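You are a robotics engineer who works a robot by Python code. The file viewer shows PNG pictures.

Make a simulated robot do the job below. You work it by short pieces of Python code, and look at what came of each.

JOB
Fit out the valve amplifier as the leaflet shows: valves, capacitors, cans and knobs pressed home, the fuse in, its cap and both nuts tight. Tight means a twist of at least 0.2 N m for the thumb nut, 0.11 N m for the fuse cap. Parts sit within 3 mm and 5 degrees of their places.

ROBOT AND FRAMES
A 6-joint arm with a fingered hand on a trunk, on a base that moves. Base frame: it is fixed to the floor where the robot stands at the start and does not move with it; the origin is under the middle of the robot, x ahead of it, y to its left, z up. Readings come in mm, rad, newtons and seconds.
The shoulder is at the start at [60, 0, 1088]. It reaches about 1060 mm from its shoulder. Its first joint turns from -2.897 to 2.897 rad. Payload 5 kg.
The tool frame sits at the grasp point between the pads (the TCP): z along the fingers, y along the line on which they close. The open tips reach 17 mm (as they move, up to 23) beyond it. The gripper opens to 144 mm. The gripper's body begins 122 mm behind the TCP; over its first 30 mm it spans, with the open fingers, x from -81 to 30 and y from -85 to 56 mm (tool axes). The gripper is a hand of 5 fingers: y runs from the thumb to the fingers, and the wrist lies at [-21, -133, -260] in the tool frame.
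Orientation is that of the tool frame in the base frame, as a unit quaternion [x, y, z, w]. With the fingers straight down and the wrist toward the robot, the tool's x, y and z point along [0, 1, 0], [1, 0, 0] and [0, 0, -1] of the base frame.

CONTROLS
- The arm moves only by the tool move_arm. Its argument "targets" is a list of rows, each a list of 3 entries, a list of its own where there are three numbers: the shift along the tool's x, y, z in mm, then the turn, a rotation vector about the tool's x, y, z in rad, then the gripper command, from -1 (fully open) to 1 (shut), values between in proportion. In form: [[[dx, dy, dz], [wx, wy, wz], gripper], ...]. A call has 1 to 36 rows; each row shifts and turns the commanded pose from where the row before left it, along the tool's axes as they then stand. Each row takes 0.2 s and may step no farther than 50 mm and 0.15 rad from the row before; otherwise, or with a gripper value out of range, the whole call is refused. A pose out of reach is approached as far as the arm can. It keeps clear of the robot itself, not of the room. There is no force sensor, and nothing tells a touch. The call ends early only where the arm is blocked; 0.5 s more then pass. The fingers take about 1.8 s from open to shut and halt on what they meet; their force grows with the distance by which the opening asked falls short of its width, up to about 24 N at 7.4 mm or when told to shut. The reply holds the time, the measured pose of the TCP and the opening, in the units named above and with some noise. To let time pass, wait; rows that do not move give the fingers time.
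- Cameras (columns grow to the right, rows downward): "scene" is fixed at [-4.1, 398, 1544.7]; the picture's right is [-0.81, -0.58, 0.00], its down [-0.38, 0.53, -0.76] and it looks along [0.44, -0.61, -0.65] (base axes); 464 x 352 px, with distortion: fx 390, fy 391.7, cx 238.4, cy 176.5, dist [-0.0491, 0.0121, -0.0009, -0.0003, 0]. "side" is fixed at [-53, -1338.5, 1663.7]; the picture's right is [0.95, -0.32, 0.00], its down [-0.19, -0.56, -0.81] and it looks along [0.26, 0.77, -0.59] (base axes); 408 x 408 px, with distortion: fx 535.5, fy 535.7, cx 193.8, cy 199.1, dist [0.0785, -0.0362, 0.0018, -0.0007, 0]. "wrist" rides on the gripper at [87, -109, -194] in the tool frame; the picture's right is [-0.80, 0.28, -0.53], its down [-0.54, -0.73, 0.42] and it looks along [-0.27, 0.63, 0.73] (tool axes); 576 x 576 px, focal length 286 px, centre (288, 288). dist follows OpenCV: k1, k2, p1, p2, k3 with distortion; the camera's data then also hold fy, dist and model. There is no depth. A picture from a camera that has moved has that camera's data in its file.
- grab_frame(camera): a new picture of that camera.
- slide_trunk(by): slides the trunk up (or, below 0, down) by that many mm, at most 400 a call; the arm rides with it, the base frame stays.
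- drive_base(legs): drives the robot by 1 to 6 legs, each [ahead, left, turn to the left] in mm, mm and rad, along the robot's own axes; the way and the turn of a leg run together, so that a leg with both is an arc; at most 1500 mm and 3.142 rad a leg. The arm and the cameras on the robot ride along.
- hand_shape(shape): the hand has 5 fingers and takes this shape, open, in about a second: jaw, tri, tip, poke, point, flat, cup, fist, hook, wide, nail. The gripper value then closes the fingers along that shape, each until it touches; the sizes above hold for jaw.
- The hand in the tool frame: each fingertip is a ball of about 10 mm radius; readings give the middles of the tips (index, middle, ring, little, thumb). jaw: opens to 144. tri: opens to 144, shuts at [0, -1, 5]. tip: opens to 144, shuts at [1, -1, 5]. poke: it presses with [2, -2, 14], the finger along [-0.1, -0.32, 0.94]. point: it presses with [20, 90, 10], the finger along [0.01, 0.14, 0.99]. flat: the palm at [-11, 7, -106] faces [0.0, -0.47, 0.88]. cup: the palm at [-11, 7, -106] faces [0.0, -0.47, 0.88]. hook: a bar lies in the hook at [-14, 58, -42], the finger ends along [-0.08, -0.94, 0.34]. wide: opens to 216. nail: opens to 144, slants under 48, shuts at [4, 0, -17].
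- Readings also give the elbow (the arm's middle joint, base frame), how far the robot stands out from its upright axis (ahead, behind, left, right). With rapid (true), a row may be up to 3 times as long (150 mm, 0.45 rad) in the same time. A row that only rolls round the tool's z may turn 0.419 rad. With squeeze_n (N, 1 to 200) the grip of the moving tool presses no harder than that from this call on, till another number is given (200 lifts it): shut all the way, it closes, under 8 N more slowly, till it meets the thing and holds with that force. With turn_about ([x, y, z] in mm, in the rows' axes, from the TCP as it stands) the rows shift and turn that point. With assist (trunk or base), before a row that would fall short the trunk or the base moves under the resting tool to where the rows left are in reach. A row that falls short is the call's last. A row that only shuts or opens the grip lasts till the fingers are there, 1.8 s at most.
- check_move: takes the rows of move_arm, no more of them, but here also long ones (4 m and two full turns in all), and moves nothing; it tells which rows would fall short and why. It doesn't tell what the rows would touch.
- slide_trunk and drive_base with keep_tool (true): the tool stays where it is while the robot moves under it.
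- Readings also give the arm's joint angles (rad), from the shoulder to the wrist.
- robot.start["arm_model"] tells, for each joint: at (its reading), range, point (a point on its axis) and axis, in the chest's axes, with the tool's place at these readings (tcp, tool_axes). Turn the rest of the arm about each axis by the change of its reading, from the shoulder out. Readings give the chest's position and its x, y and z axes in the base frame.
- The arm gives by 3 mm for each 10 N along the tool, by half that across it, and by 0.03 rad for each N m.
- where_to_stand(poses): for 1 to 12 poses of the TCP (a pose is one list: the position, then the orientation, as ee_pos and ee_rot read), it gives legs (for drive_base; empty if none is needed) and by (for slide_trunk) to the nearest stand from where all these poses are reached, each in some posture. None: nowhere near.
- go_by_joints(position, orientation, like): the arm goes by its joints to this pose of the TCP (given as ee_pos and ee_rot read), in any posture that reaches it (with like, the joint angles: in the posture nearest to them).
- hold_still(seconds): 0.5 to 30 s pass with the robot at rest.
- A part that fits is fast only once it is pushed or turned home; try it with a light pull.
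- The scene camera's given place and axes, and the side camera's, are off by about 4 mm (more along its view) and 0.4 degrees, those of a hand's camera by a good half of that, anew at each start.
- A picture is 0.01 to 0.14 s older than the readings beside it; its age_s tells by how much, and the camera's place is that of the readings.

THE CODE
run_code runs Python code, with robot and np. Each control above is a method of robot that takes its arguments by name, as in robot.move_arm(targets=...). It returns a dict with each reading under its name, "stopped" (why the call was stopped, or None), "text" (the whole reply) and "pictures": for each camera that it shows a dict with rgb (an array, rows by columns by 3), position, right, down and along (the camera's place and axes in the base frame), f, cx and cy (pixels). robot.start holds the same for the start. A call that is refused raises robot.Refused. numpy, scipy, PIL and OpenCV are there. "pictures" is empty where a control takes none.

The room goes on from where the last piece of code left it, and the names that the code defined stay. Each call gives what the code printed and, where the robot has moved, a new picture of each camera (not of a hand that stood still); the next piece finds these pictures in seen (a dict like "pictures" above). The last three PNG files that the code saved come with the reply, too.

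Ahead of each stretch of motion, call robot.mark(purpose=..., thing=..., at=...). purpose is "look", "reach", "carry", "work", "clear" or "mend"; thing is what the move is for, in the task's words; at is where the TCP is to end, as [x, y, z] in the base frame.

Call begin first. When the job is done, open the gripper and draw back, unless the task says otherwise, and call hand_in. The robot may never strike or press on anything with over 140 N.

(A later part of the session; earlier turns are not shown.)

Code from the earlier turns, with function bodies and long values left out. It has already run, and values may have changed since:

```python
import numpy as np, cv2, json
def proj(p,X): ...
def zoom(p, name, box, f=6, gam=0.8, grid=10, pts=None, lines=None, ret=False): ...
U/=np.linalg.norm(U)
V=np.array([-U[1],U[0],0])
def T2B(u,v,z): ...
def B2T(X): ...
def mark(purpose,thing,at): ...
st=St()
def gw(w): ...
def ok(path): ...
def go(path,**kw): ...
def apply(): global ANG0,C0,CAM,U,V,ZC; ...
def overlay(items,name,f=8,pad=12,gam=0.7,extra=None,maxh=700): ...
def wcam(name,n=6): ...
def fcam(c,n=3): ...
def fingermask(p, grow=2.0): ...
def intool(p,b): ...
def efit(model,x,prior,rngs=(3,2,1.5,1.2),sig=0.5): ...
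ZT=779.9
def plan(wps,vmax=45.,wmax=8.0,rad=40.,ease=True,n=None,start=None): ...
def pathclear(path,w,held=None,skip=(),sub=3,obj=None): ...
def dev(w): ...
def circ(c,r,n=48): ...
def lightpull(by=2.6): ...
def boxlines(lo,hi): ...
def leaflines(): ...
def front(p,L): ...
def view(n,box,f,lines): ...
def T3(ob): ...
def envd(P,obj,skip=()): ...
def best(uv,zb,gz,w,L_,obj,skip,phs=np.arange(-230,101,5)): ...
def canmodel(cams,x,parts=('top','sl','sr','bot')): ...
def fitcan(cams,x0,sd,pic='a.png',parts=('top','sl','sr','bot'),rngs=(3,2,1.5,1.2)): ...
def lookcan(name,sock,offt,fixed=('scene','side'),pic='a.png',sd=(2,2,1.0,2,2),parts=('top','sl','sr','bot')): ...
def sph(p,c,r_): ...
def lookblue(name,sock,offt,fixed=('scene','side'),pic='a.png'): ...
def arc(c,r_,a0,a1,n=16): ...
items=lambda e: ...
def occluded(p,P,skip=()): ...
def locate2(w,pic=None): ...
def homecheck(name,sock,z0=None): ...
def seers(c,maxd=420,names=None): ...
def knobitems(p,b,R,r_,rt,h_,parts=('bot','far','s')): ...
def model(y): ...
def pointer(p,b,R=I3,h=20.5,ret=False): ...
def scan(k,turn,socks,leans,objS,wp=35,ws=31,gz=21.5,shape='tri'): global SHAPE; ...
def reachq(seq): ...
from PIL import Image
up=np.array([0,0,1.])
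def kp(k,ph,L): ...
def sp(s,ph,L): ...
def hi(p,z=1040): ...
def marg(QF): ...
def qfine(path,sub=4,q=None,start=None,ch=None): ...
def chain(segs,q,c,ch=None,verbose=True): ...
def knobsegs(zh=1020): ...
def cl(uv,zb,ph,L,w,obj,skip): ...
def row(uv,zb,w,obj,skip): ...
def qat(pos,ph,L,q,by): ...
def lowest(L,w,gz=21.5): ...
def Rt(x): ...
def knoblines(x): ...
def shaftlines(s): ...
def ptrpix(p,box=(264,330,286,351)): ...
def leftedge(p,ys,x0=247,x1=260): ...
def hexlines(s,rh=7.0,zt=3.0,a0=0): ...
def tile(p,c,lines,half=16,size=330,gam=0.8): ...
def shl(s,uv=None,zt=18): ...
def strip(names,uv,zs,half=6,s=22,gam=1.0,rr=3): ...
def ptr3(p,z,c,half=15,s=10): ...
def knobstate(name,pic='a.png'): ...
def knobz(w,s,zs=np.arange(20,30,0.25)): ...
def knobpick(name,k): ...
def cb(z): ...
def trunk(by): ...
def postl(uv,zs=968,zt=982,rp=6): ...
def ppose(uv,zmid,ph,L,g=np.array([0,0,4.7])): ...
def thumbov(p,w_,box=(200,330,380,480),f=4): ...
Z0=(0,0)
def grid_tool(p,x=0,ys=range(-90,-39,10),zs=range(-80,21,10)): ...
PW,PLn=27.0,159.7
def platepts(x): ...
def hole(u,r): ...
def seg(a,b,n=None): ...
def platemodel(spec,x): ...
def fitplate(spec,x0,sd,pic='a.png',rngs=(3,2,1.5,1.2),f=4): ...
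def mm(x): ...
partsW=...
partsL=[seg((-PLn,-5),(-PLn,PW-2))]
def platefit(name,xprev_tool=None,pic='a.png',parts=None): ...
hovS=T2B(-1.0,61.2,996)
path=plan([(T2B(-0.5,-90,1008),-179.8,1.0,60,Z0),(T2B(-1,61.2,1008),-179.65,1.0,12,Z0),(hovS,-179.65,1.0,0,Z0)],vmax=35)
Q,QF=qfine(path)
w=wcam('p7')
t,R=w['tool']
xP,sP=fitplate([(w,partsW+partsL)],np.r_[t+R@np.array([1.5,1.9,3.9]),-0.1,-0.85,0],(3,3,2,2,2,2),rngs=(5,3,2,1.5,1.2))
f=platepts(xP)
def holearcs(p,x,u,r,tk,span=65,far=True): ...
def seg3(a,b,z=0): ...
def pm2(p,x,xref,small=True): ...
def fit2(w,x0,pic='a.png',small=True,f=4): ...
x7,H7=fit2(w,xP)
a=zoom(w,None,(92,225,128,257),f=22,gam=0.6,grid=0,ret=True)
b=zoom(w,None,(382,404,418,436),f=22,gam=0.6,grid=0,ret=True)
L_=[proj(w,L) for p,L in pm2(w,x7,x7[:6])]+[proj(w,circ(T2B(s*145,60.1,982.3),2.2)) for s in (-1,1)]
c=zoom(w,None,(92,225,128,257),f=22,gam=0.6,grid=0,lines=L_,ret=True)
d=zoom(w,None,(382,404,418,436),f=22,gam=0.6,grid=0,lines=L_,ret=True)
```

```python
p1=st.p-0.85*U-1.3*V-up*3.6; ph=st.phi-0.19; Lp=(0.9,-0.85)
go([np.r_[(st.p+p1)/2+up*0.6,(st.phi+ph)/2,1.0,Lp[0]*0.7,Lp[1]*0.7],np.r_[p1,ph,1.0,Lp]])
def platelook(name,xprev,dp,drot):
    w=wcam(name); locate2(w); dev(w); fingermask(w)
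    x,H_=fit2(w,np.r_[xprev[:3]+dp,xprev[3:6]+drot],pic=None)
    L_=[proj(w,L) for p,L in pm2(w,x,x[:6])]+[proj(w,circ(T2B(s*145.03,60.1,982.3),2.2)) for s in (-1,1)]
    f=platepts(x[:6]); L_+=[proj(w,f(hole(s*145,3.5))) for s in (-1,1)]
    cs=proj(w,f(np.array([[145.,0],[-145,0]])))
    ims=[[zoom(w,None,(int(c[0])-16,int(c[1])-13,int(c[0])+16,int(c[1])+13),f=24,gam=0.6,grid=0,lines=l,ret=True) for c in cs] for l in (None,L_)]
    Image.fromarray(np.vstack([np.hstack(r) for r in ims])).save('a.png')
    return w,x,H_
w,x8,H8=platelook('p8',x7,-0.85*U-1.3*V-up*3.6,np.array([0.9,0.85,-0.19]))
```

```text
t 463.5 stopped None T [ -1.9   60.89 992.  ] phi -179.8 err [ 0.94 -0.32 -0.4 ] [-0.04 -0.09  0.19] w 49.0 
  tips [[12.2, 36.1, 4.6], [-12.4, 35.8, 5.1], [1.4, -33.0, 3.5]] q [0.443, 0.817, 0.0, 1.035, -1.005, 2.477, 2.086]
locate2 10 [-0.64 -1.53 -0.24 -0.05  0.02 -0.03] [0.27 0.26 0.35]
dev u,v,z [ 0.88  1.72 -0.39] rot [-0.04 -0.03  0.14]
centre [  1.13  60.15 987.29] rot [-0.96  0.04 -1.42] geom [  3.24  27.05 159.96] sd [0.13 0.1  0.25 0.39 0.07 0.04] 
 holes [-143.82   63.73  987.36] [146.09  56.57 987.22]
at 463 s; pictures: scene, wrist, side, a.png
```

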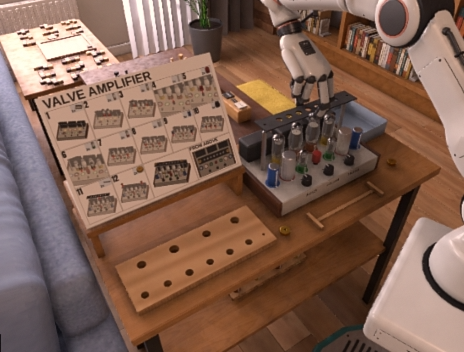

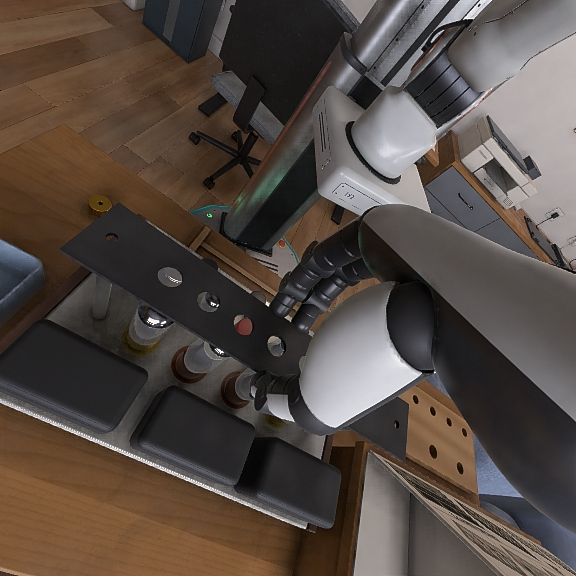

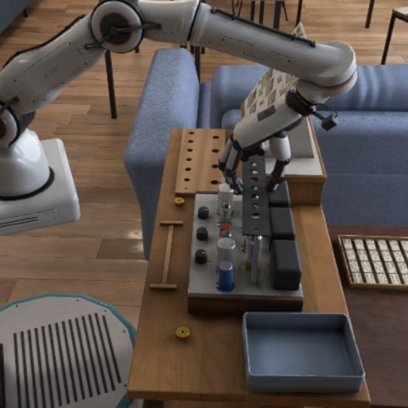

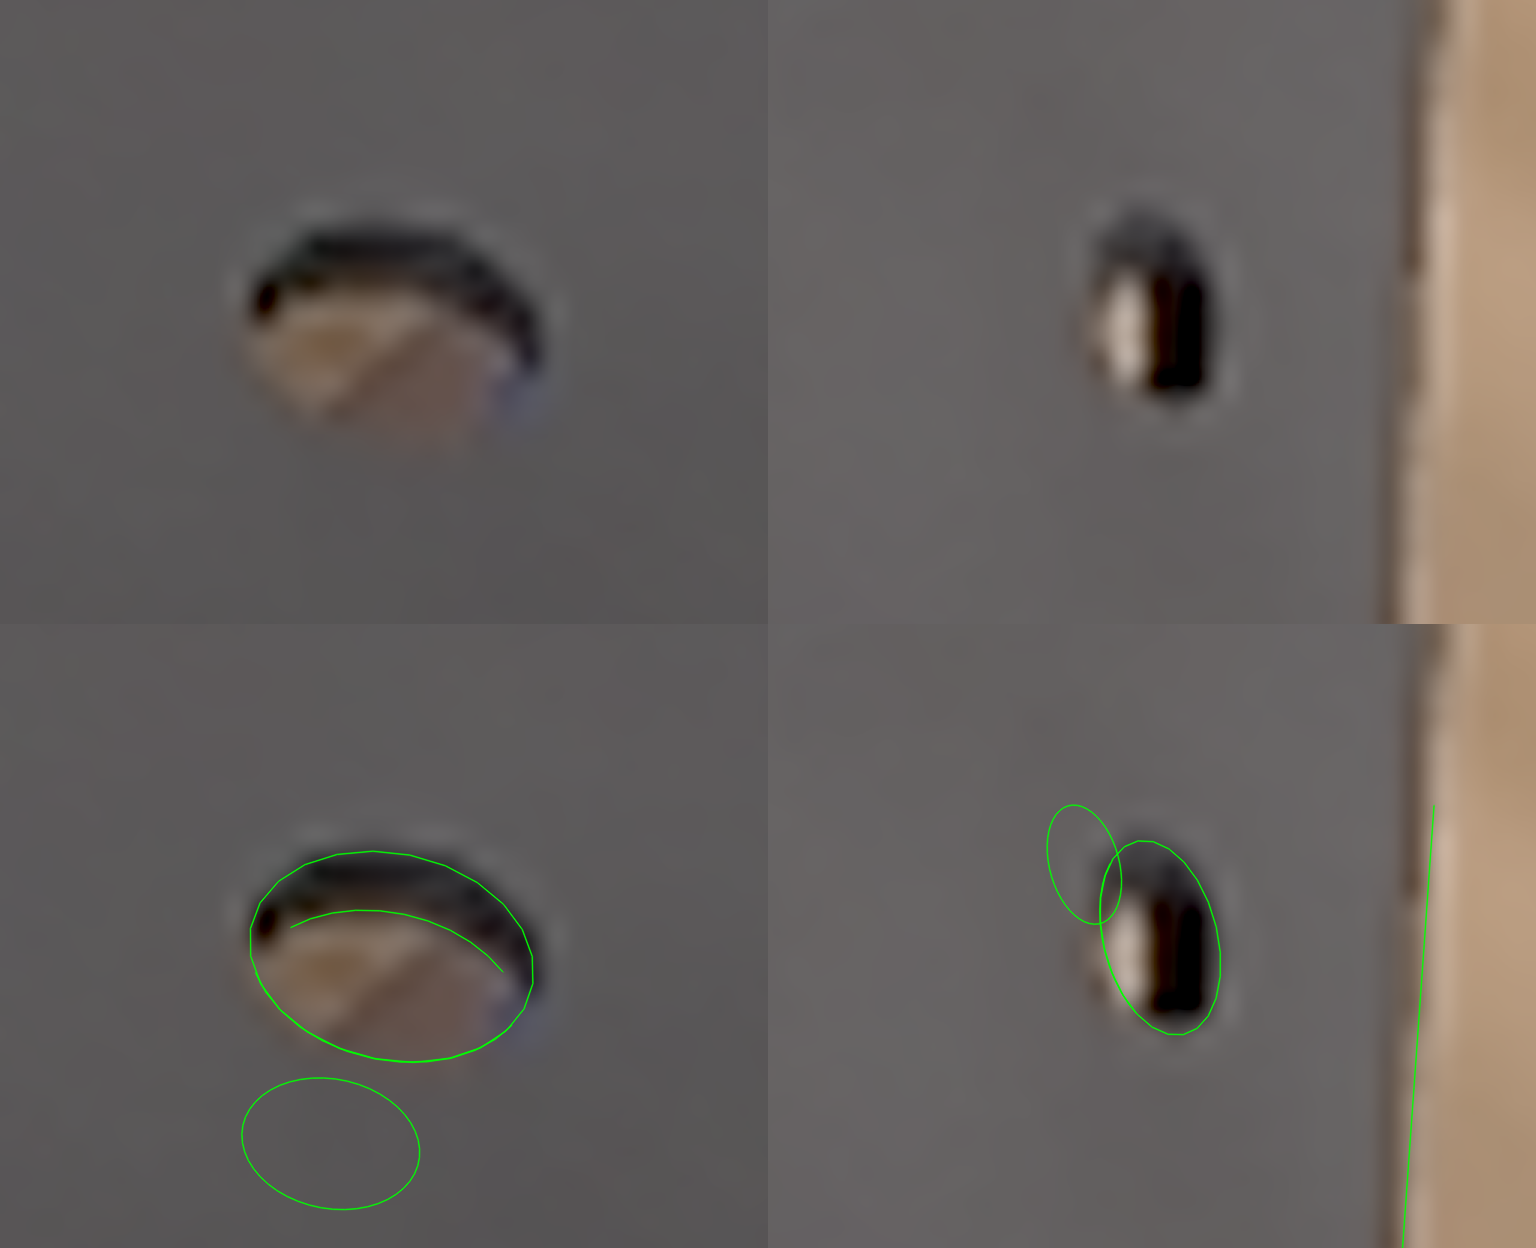

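```python
for i in range(2):
    w=wcam('p9'); locate2(w); fingermask(w)
    x9,H9=fit2(w,x8,pic=None); print(w['r']['time_s'],w['r']['fingertips'],w['r']['grip_width'])
Sx=fcam('scene',8); Dx=fcam('side',8)
f=platepts(x9[:6]); outl=f(np.array([[-PLn,-PW],[PLn,-PW],[PLn,PW],[-PLn,PW],[-PLn,-PW]]))
ims=[]
for p in (Sx,Dx):
    px=proj(p,outl); c=px[:4].mean(0); box=(int(c[0])-60,int(c[1])-60,int(c[0])+60,int(c[1])+60)
    ims.append(zoom(p,None,box,f=8,gam=0.6,grid=0,lines=[px]+[proj(p,circ(T2B(s*145.03,60.1,982.3),3)) for s in (-1,1)],ret=True))
Image.fromarray(np.hstack(ims)).save('a.png')
```

```text
locate2 10 [-0.65 -1.53 -0.25 -0.05  0.02 -0.03] [0.27 0.25 0.35]
centre [  1.13  60.13 987.27] rot [-1.    0.05 -1.42] geom [  3.25  27.05 159.97] sd [0.13 0.1  0.25 0.39 0.07 0.04] 
 holes [-143.82   63.72  987.36] [146.09  56.54 987.18]
463.5 [[12.2, 36.1, 4.6], [-12.4, 35.8, 5.1], [-36.4, -7.3, -93.3], [-53.2, -6.7, -100.7], [1.4, -33.0, 3.5]] 49.0
locate2 10 [-0.64 -1.53 -0.24 -0.05  0.02 -0.03] [0.27 0.25 0.34]
centre [  1.14  60.14 987.29] rot [-1.01  0.05 -1.42] geom [  3.26  27.04 159.96] sd [0.13 0.1  0.25 0.39 0.07 0.04] 
 holes [-143.82   63.74  987.37] [146.09  56.55 987.21]
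463.5 [[12.2, 36.1, 4.6], [-12.4, 35.8, 5.1], [-36.4, -7.3, -93.3], [-53.2, -6.7, -100.7], [1.4, -33.0, 3.5]] 49.0
at 463 s; pictures: a.png
```

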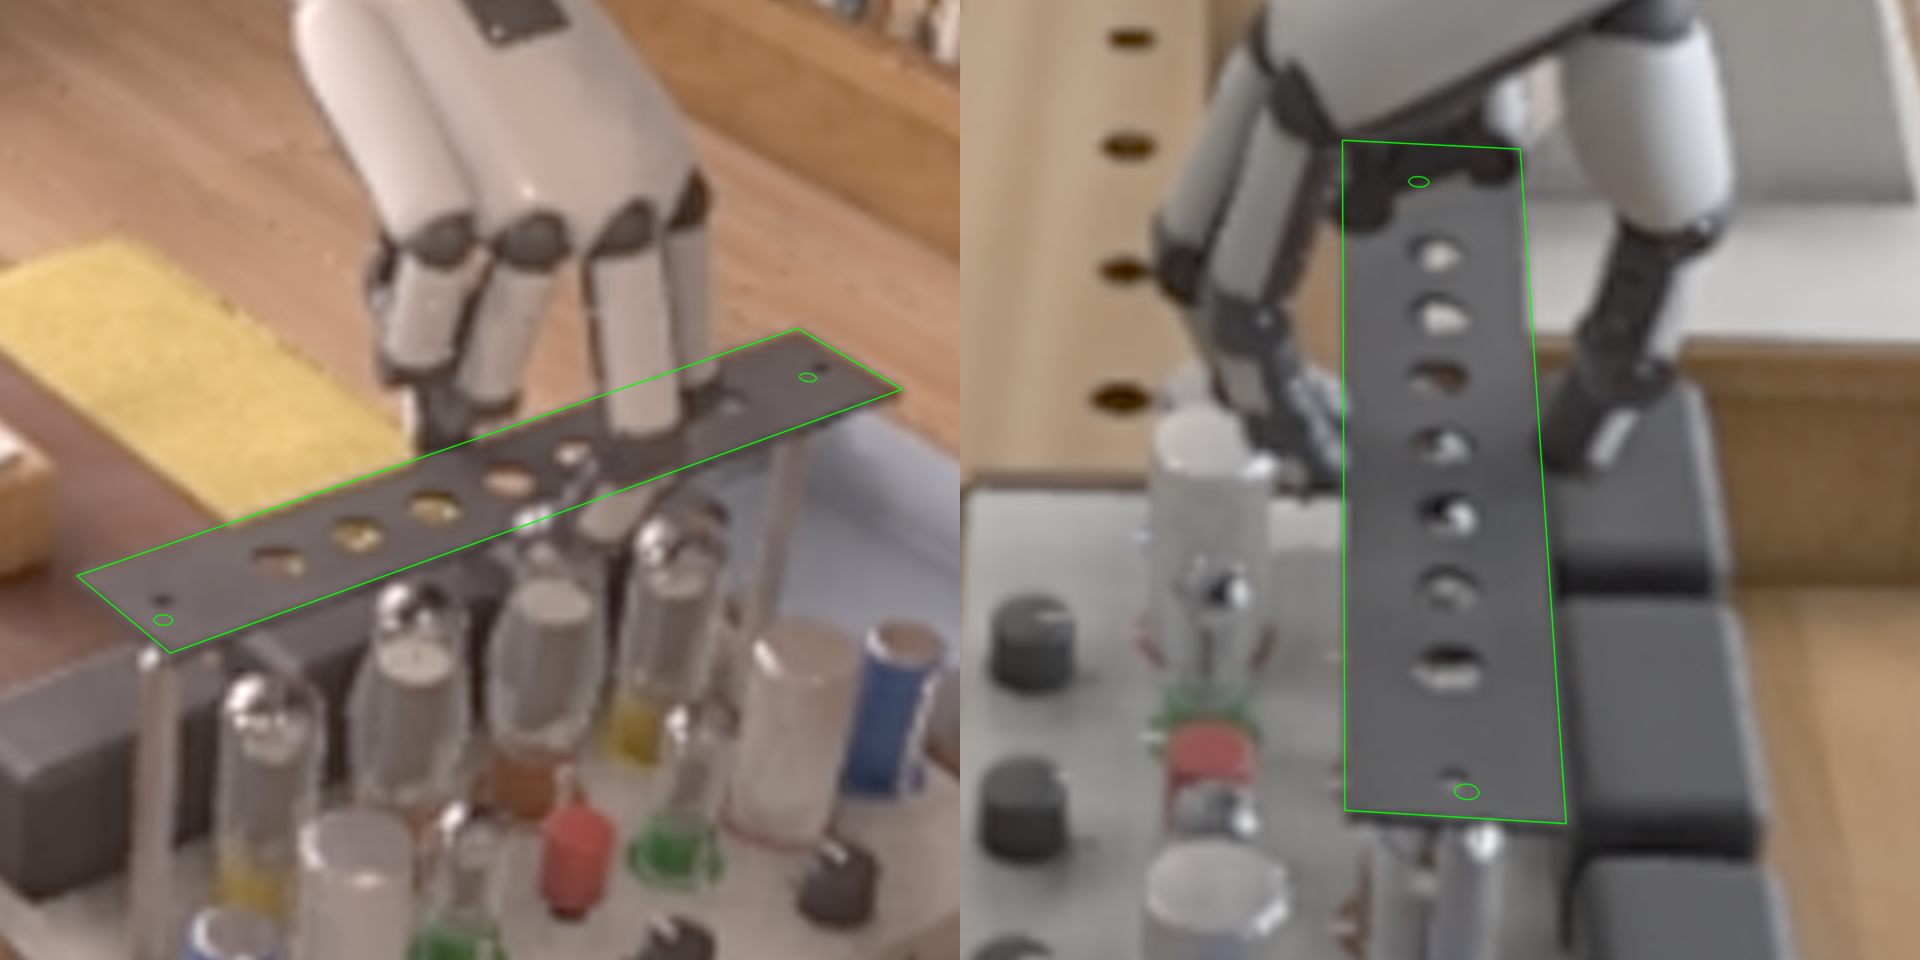

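```python
p0=st.p.copy(); p1=p0-1.1*U-0.05*V-up*0.4; ph0=st.phi; ph=st.phi+1.42; L0=np.array(st.lean); L1_=L0+np.array([0.5,-0.15])
go([np.r_[p0+(p1-p0)*s,ph0+(ph-ph0)*s,1.0,L0+(L1_-L0)*s] for s in (0.2,0.5,0.8,1.0)])
w,x10,H10=platelook('p10',x9,p1-p0,np.array([0.5,0.15,1.42]))
```

```text
t 464.5 stopped None T [ -2.21  61.41 990.7 ] phi -178.4 err [ 1.19 -1.26 -1.3 ] [ 0.03 -0.24 -0.15] w 49.1 
  tips [[12.2, 36.1, 4.6], [-11.8, 35.3, 5.5], [1.4, -33.0, 3.5]] q [0.44, 0.805, 0.0, 1.054, -0.984, 2.442, 2.096]
locate2 10 [-0.07 -0.22  0.22 -0.03  0.02 -0.1 ] [0.26 0.25 0.34]
dev u,v,z [ 0.8   1.61 -0.81] rot [-0.02 -0.17 -0.26]
centre [ -0.28  60.04 986.36] rot [-0.25  0.5   0.29] geom [  3.24  27.09 159.99] sd [0.12 0.09 0.23 0.4  0.07 0.04] 
 holes [-145.27   59.32  987.64] [144.71  60.76 985.09]
at 465 s; pictures: scene, wrist, side, a.png
```

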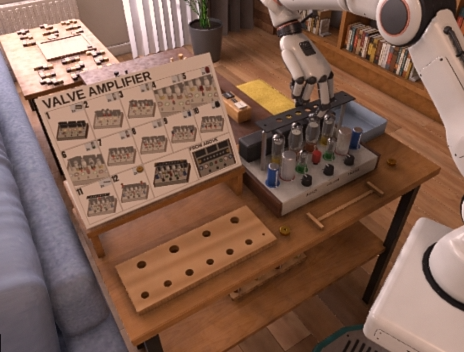

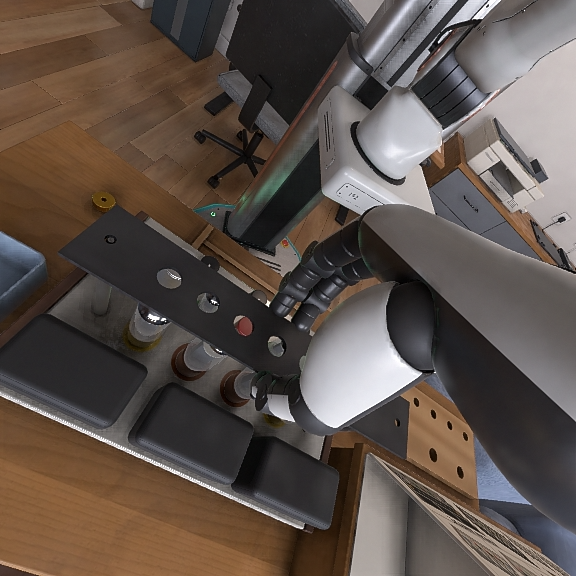

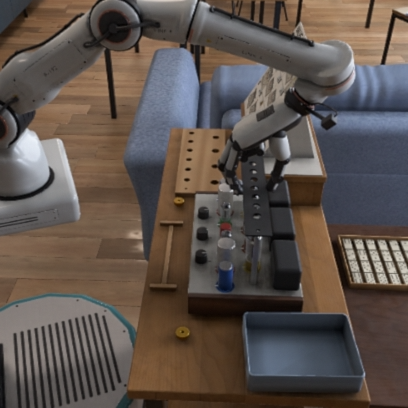

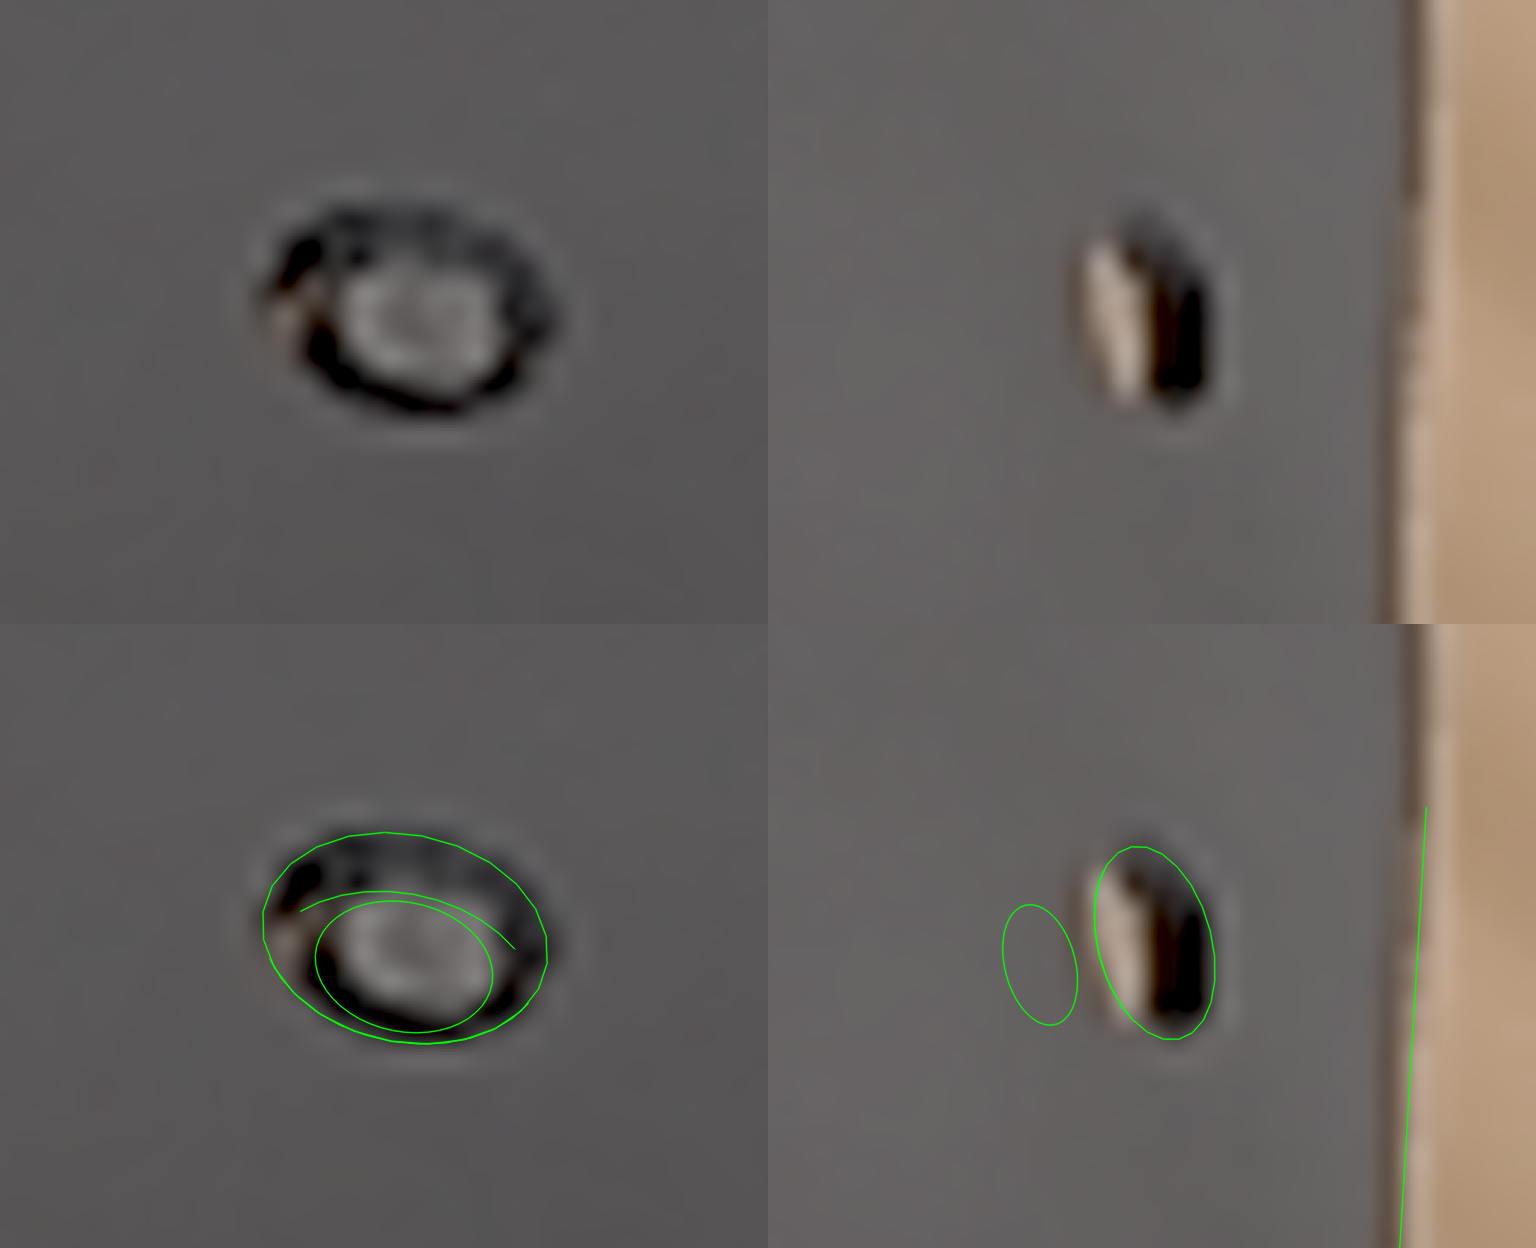

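```python
p0=st.p.copy(); p1=p0+0.2*U-0.35*V-up*5; ph0=st.phi; ph=st.phi-0.25; L0=np.array(st.lean)
mark('work','guard plate',p0-up*16)
go([np.r_[p0+(p1-p0)*np.array([min(1,3*s),min(1,3*s),s]),ph0+(ph-ph0)*min(1,3*s),1.0,L0] for s in (0.15,0.35,0.55,0.8,1.0)])
w,x11,H11=platelook('p11',x10,p1-p0,np.array([0,0,-0.25]))
```

```text
t 465.9 stopped None T [ -2.45  59.28 986.9 ] phi -178.7 err [-0.31 -0.2  -0.1 ] [-0.01  0.01 -0.06] w 49.1 
  tips [[12.2, 36.1, 4.6], [-11.8, 35.3, 5.5], [1.4, -33.0, 3.5]] q [0.442, 0.806, 0.0, 1.063, -0.969, 2.423, 2.112]
locate2 9 [ 1.11 -1.28 -0.48 -0.04 -0.03 -0.05] [0.26 0.25 0.33]
dev u,v,z [ 0.79  1.76 -0.36] rot [-0.04 -0.03 -0.09]
centre [ -0.04  59.89 981.8 ] rot [-0.64  0.54  0.11] geom [  3.16  27.08 159.97] sd [0.13 0.1  0.24 0.4  0.07 0.04] 
 holes [-145.03   59.63  983.16] [144.95  60.15 980.44]
at 466 s; pictures: scene, wrist, side, a.png
```

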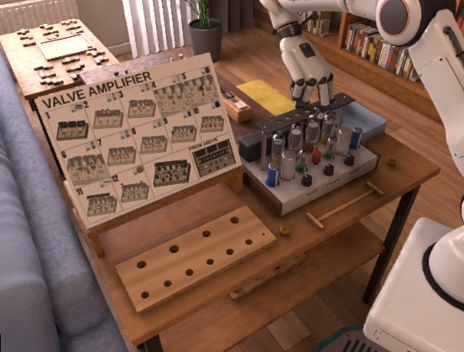

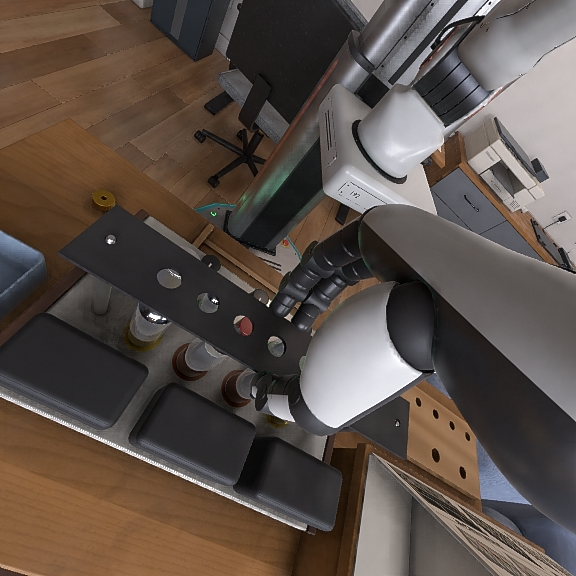

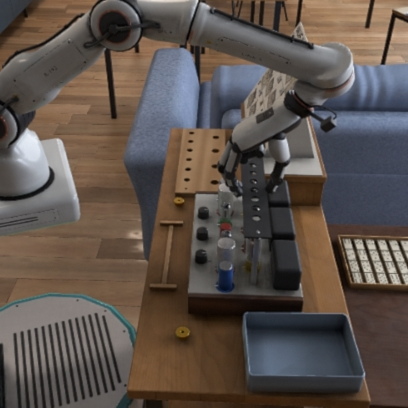

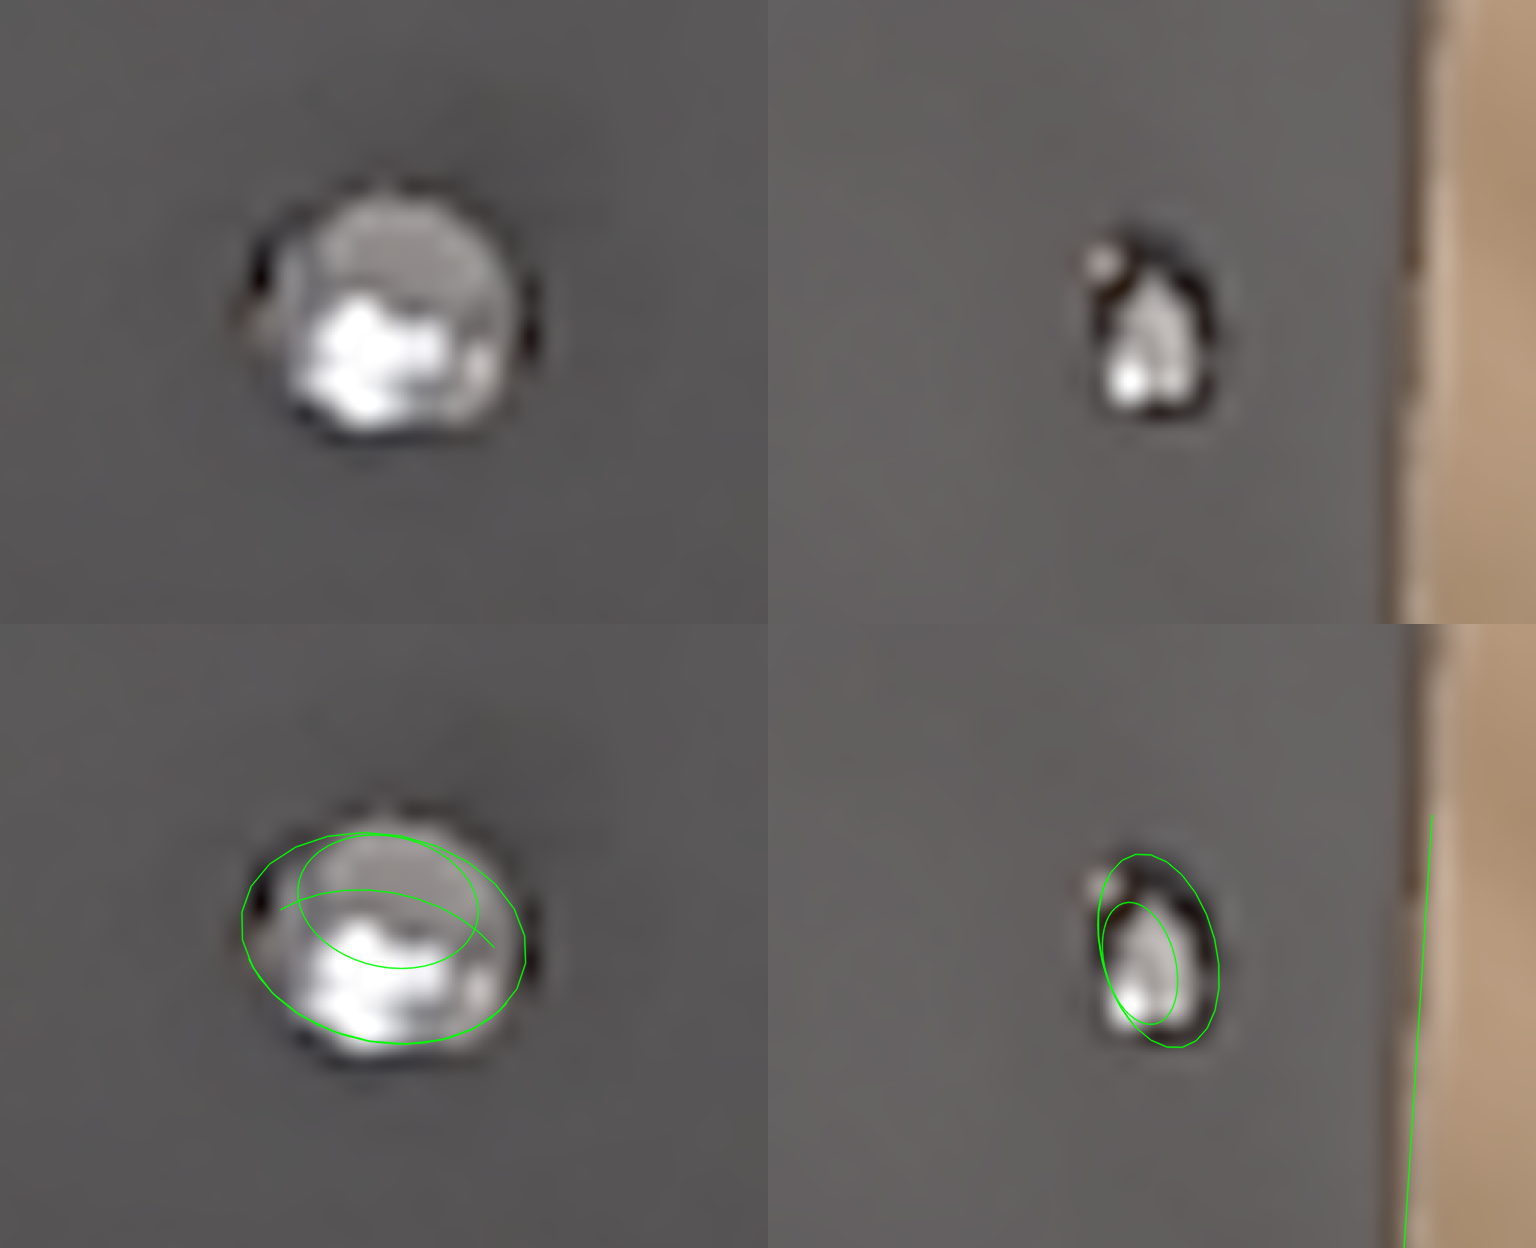

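```python
p0=st.p.copy(); p1=p0-up*12.2; ph0=st.phi; L0=np.array(st.lean); L1_=L0+np.array([0.5,0.5])
go([np.r_[p0+(p1-p0)*s,ph0,1.0,L0+(L1_-L0)*min(1,1.5*s)] for s in (0.2,0.45,0.7,0.88,1.0)])
w,x12,H12=platelook('p12',x11,(p1-p0)*0.93,np.array([0.5,-0.5,0]))
```

```text
t 467.1 stopped None T [ -3.09  56.24 981.7 ] phi -178.7 err [-2.91  1.5   6.9 ] [ 0.36  0.12 -0.47] w 35.0 
  tips [[12.8, 29.5, 5.8], [-11.8, 30.4, 3.7], [1.3, -6.1, -2.2]] q [0.44, 0.799, 0.0, 1.093, -0.934, 2.372, 2.157]
locate2 10 [-0.09 -0.87 -0.5  -0.02  0.01  0.05] [0.25 0.23 0.3 ]
dev u,v,z [ 0.48 -2.57  6.14] rot [ 0.3   0.07 -0.34]
centre [ -0.53  61.36 971.56] rot [-9.46 -0.07 -0.07] geom [  3.01  26.99 159.79] sd [0.14 0.1  0.27 0.47 0.08 0.04] 
 holes [-145.53   61.53  971.37] [144.47  61.19 971.76]
at 467 s; pictures: scene, wrist, side, a.png
```

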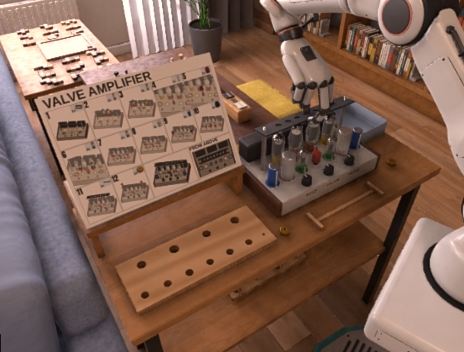

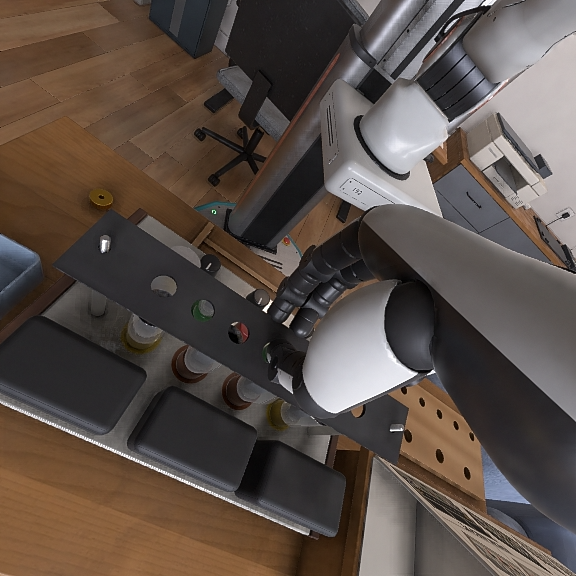

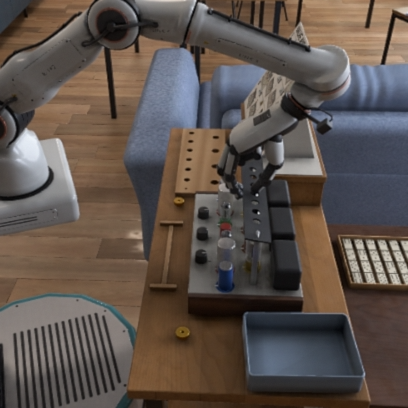

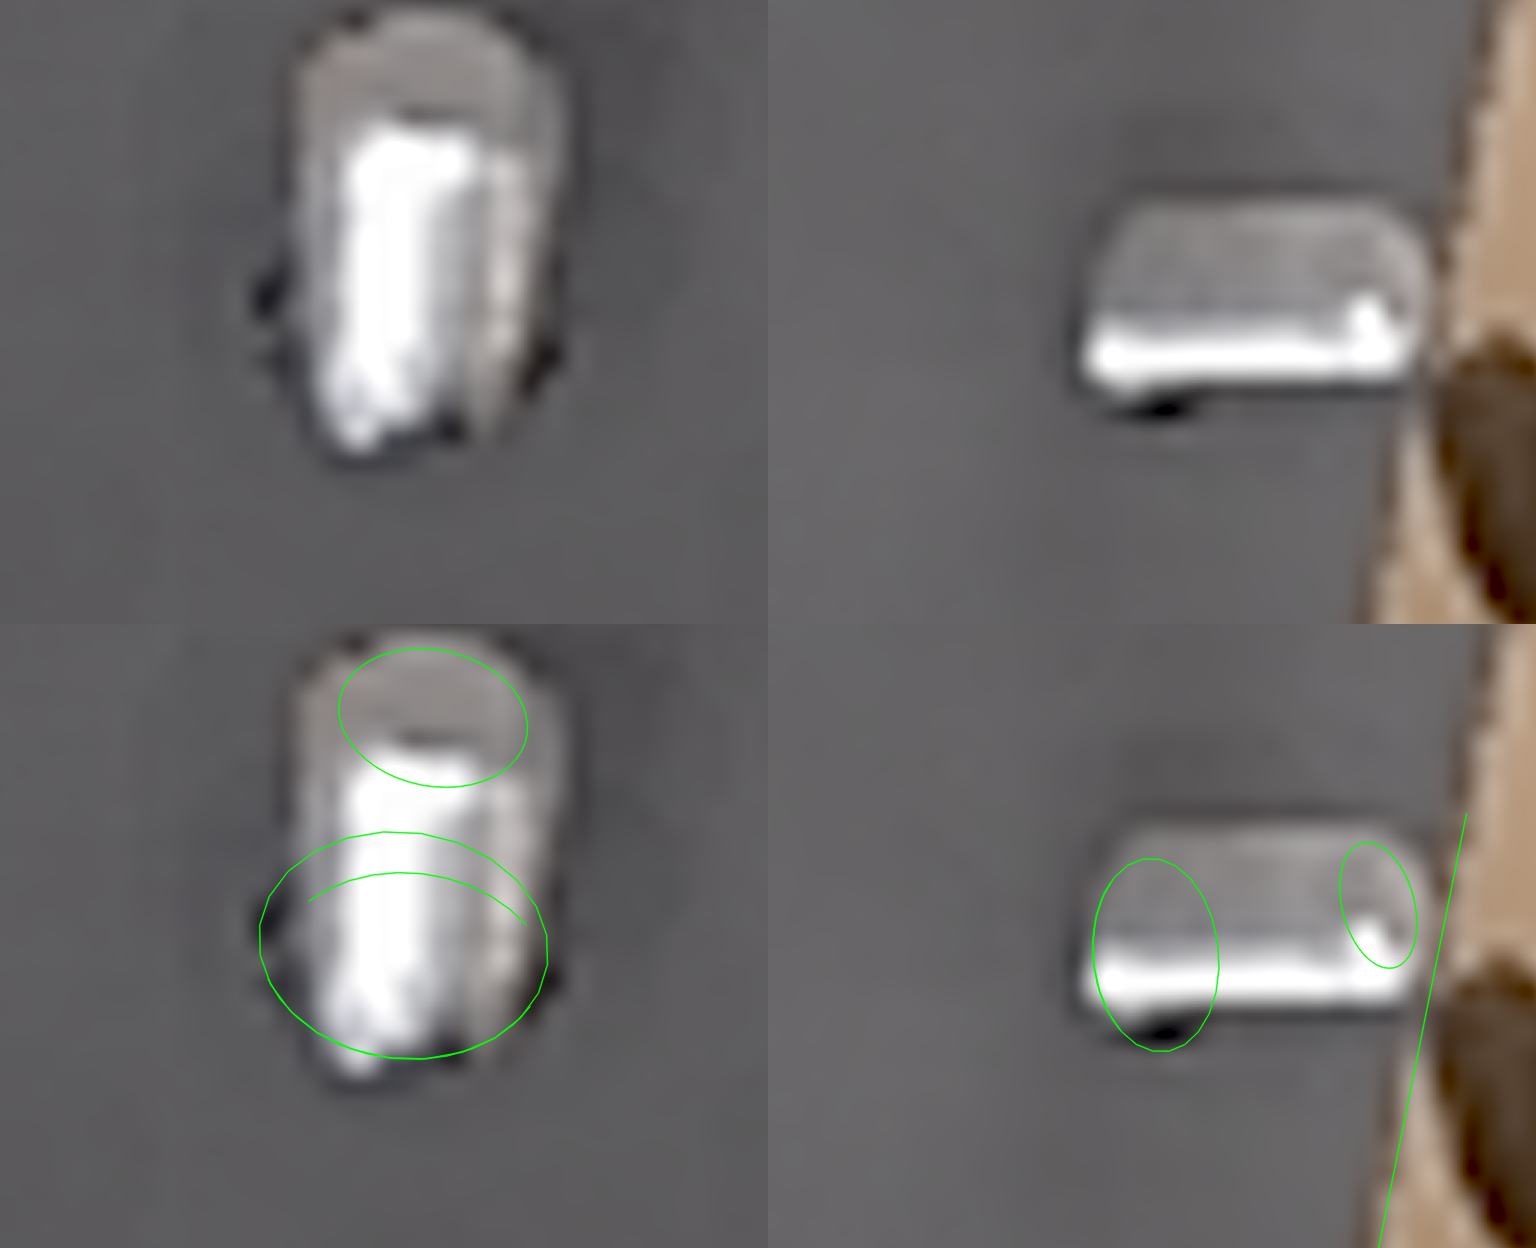

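```python
p0=st.p.copy(); ph0=st.phi; L0=np.array(st.lean)
mark('clear','guard plate',p0+up*42)
go([np.r_[p0+up*12-1.0*V,ph0,gw(46),L0],np.r_[p0+up*20-2*V,ph0,gw(56),L0],np.r_[p0+up*32-2*V,ph0,gw(56),L0],np.r_[p0+up*42-2*V,ph0,gw(56),L0]])
w=wcam('p13'); locate2(w); dev(w); fingermask(w)
x13,H13=fit2(w,np.r_[T2B(0,60.3,970.7),0,0,0],small=False)
```

```text
t 468.4 stopped None T [  -2.79   57.11 1016.7 ] phi -178.7 err [-0.35  0.18 -0.1 ] [ 0.32 -0.04  0.11] w 56.0 
  tips [[11.8, 37.9, 6.0], [-12.6, 37.6, 5.6], [-0.3, -38.8, 3.8]] q [0.438, 0.773, 0.0, 1.045, -1.04, 2.512, 2.046]
locate2 10 [ 0.84 -1.63  0.04 -0.05 -0.05 -0.13] [0.3  0.29 0.34]
dev u,v,z [ 0.45  2.05 -0.12] rot [ 0.26 -0.07 -0.07]
centre [ -0.57  60.17 970.69] rot [ 0.35 -0.03 -0.01] geom [  3.23  27.09 159.77] sd [0.16 0.14 0.4  0.56 0.11 0.05] 
 holes [-145.57   60.2   970.6 ] [144.43  60.15 970.77]
at 468 s; pictures: scene, wrist, side, a.png
```

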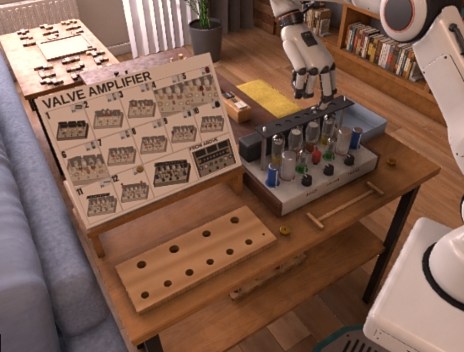

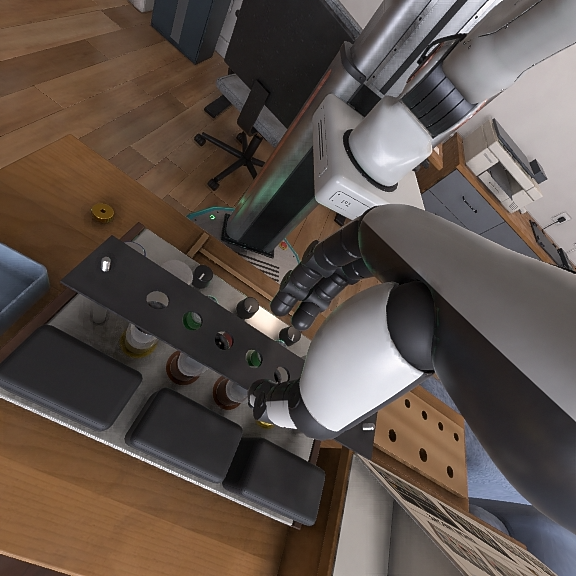

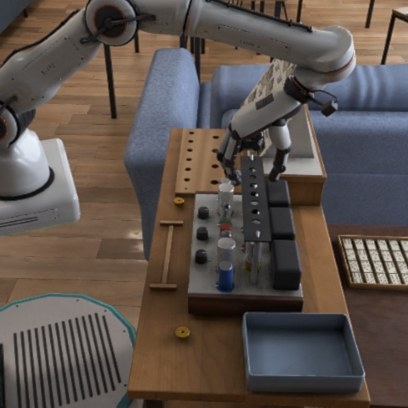

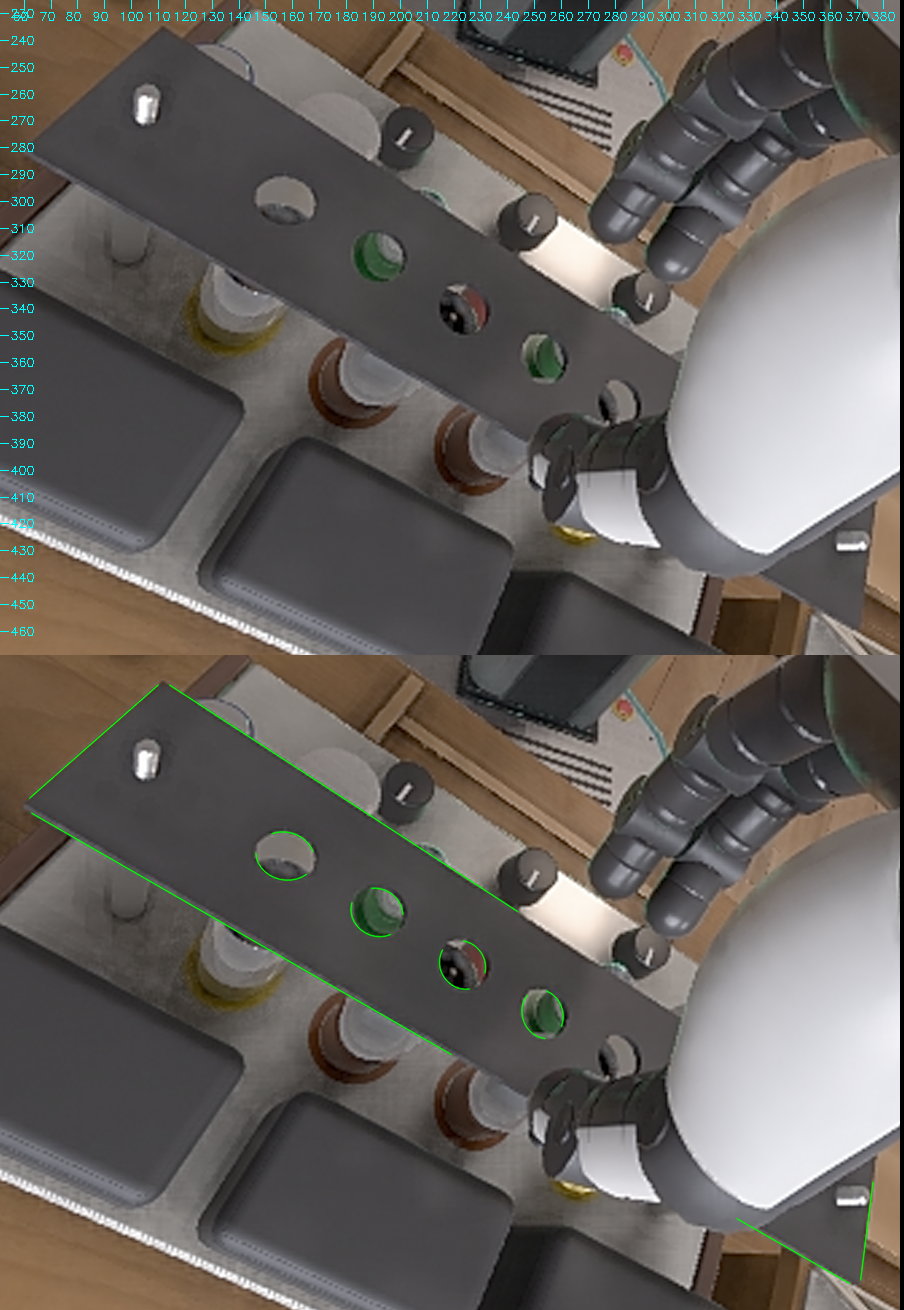

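```python
NUT={'L':(-204.5,-124.4),'R':(247.2,-85.6)}
for k in NUT: print(k,sorted(seers(T2B(*NUT[k],790),480),key=lambda x:x[1])[:40])
def nl(uv,zt=796,r=14): 
    c=T2B(*uv,0); return [circ(c+up*zt,r),circ(c+up*ZT,7)]
rows=[]
for k,names in [('L',['n9','n3','p5','p1','n0','g11']),('R',['n0','p7','p13','b7','b2','b4'])]:
    rows.append(np.hstack([tile(CAM[n],T2B(*NUT[k],790),nl(NUT[k]),half=24,gam=0.6) for n in names]))
Image.fromarray(np.vstack(rows)).save('a.png')
```

```text
L [('n7', 225), ('n8', 225), ('n9', 227), ('n6', 230), ('n4', 233), ('n5', 233), ('n3', 243), ('cs26', 250), ('cs28', 250), ('cs27', 251), ('cs24', 252), ('cs25', 252), ('p4', 270), ('p5', 270), ('p6', 281), ('p3', 286), ('d', 298), ('e', 299), ('k5', 301), ('k4', 302), ('r6', 303), ('k6', 303), ('k3', 312), ('p1', 312), ('p2', 312), ('f', 322), ('k2', 357)]
R [('c1', 212), ('q', 357), ('p', 363), ('o', 368), ('b7', 384), ('p12', 394), ('p11', 401), ('p8', 403), ('p9', 403), ('p10', 404), ('p7', 409), ('p13', 423), ('cs22c', 436), ('cs23', 438), ('cs20', 439), ('cs21', 439), ('cs22', 439), ('cs22b', 439), ('cs19', 440), ('cs26', 443), ('cs24', 444), ('cs25', 444), ('cs27', 445), ('cs28', 446), ('cs5', 449), ('cs5b', 449), ('cs8', 449), ('c5_0', 450), ('c5_1', 450), ('cs4', 450), ('c4', 453)]
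at 468 s; pictures: a.png
```

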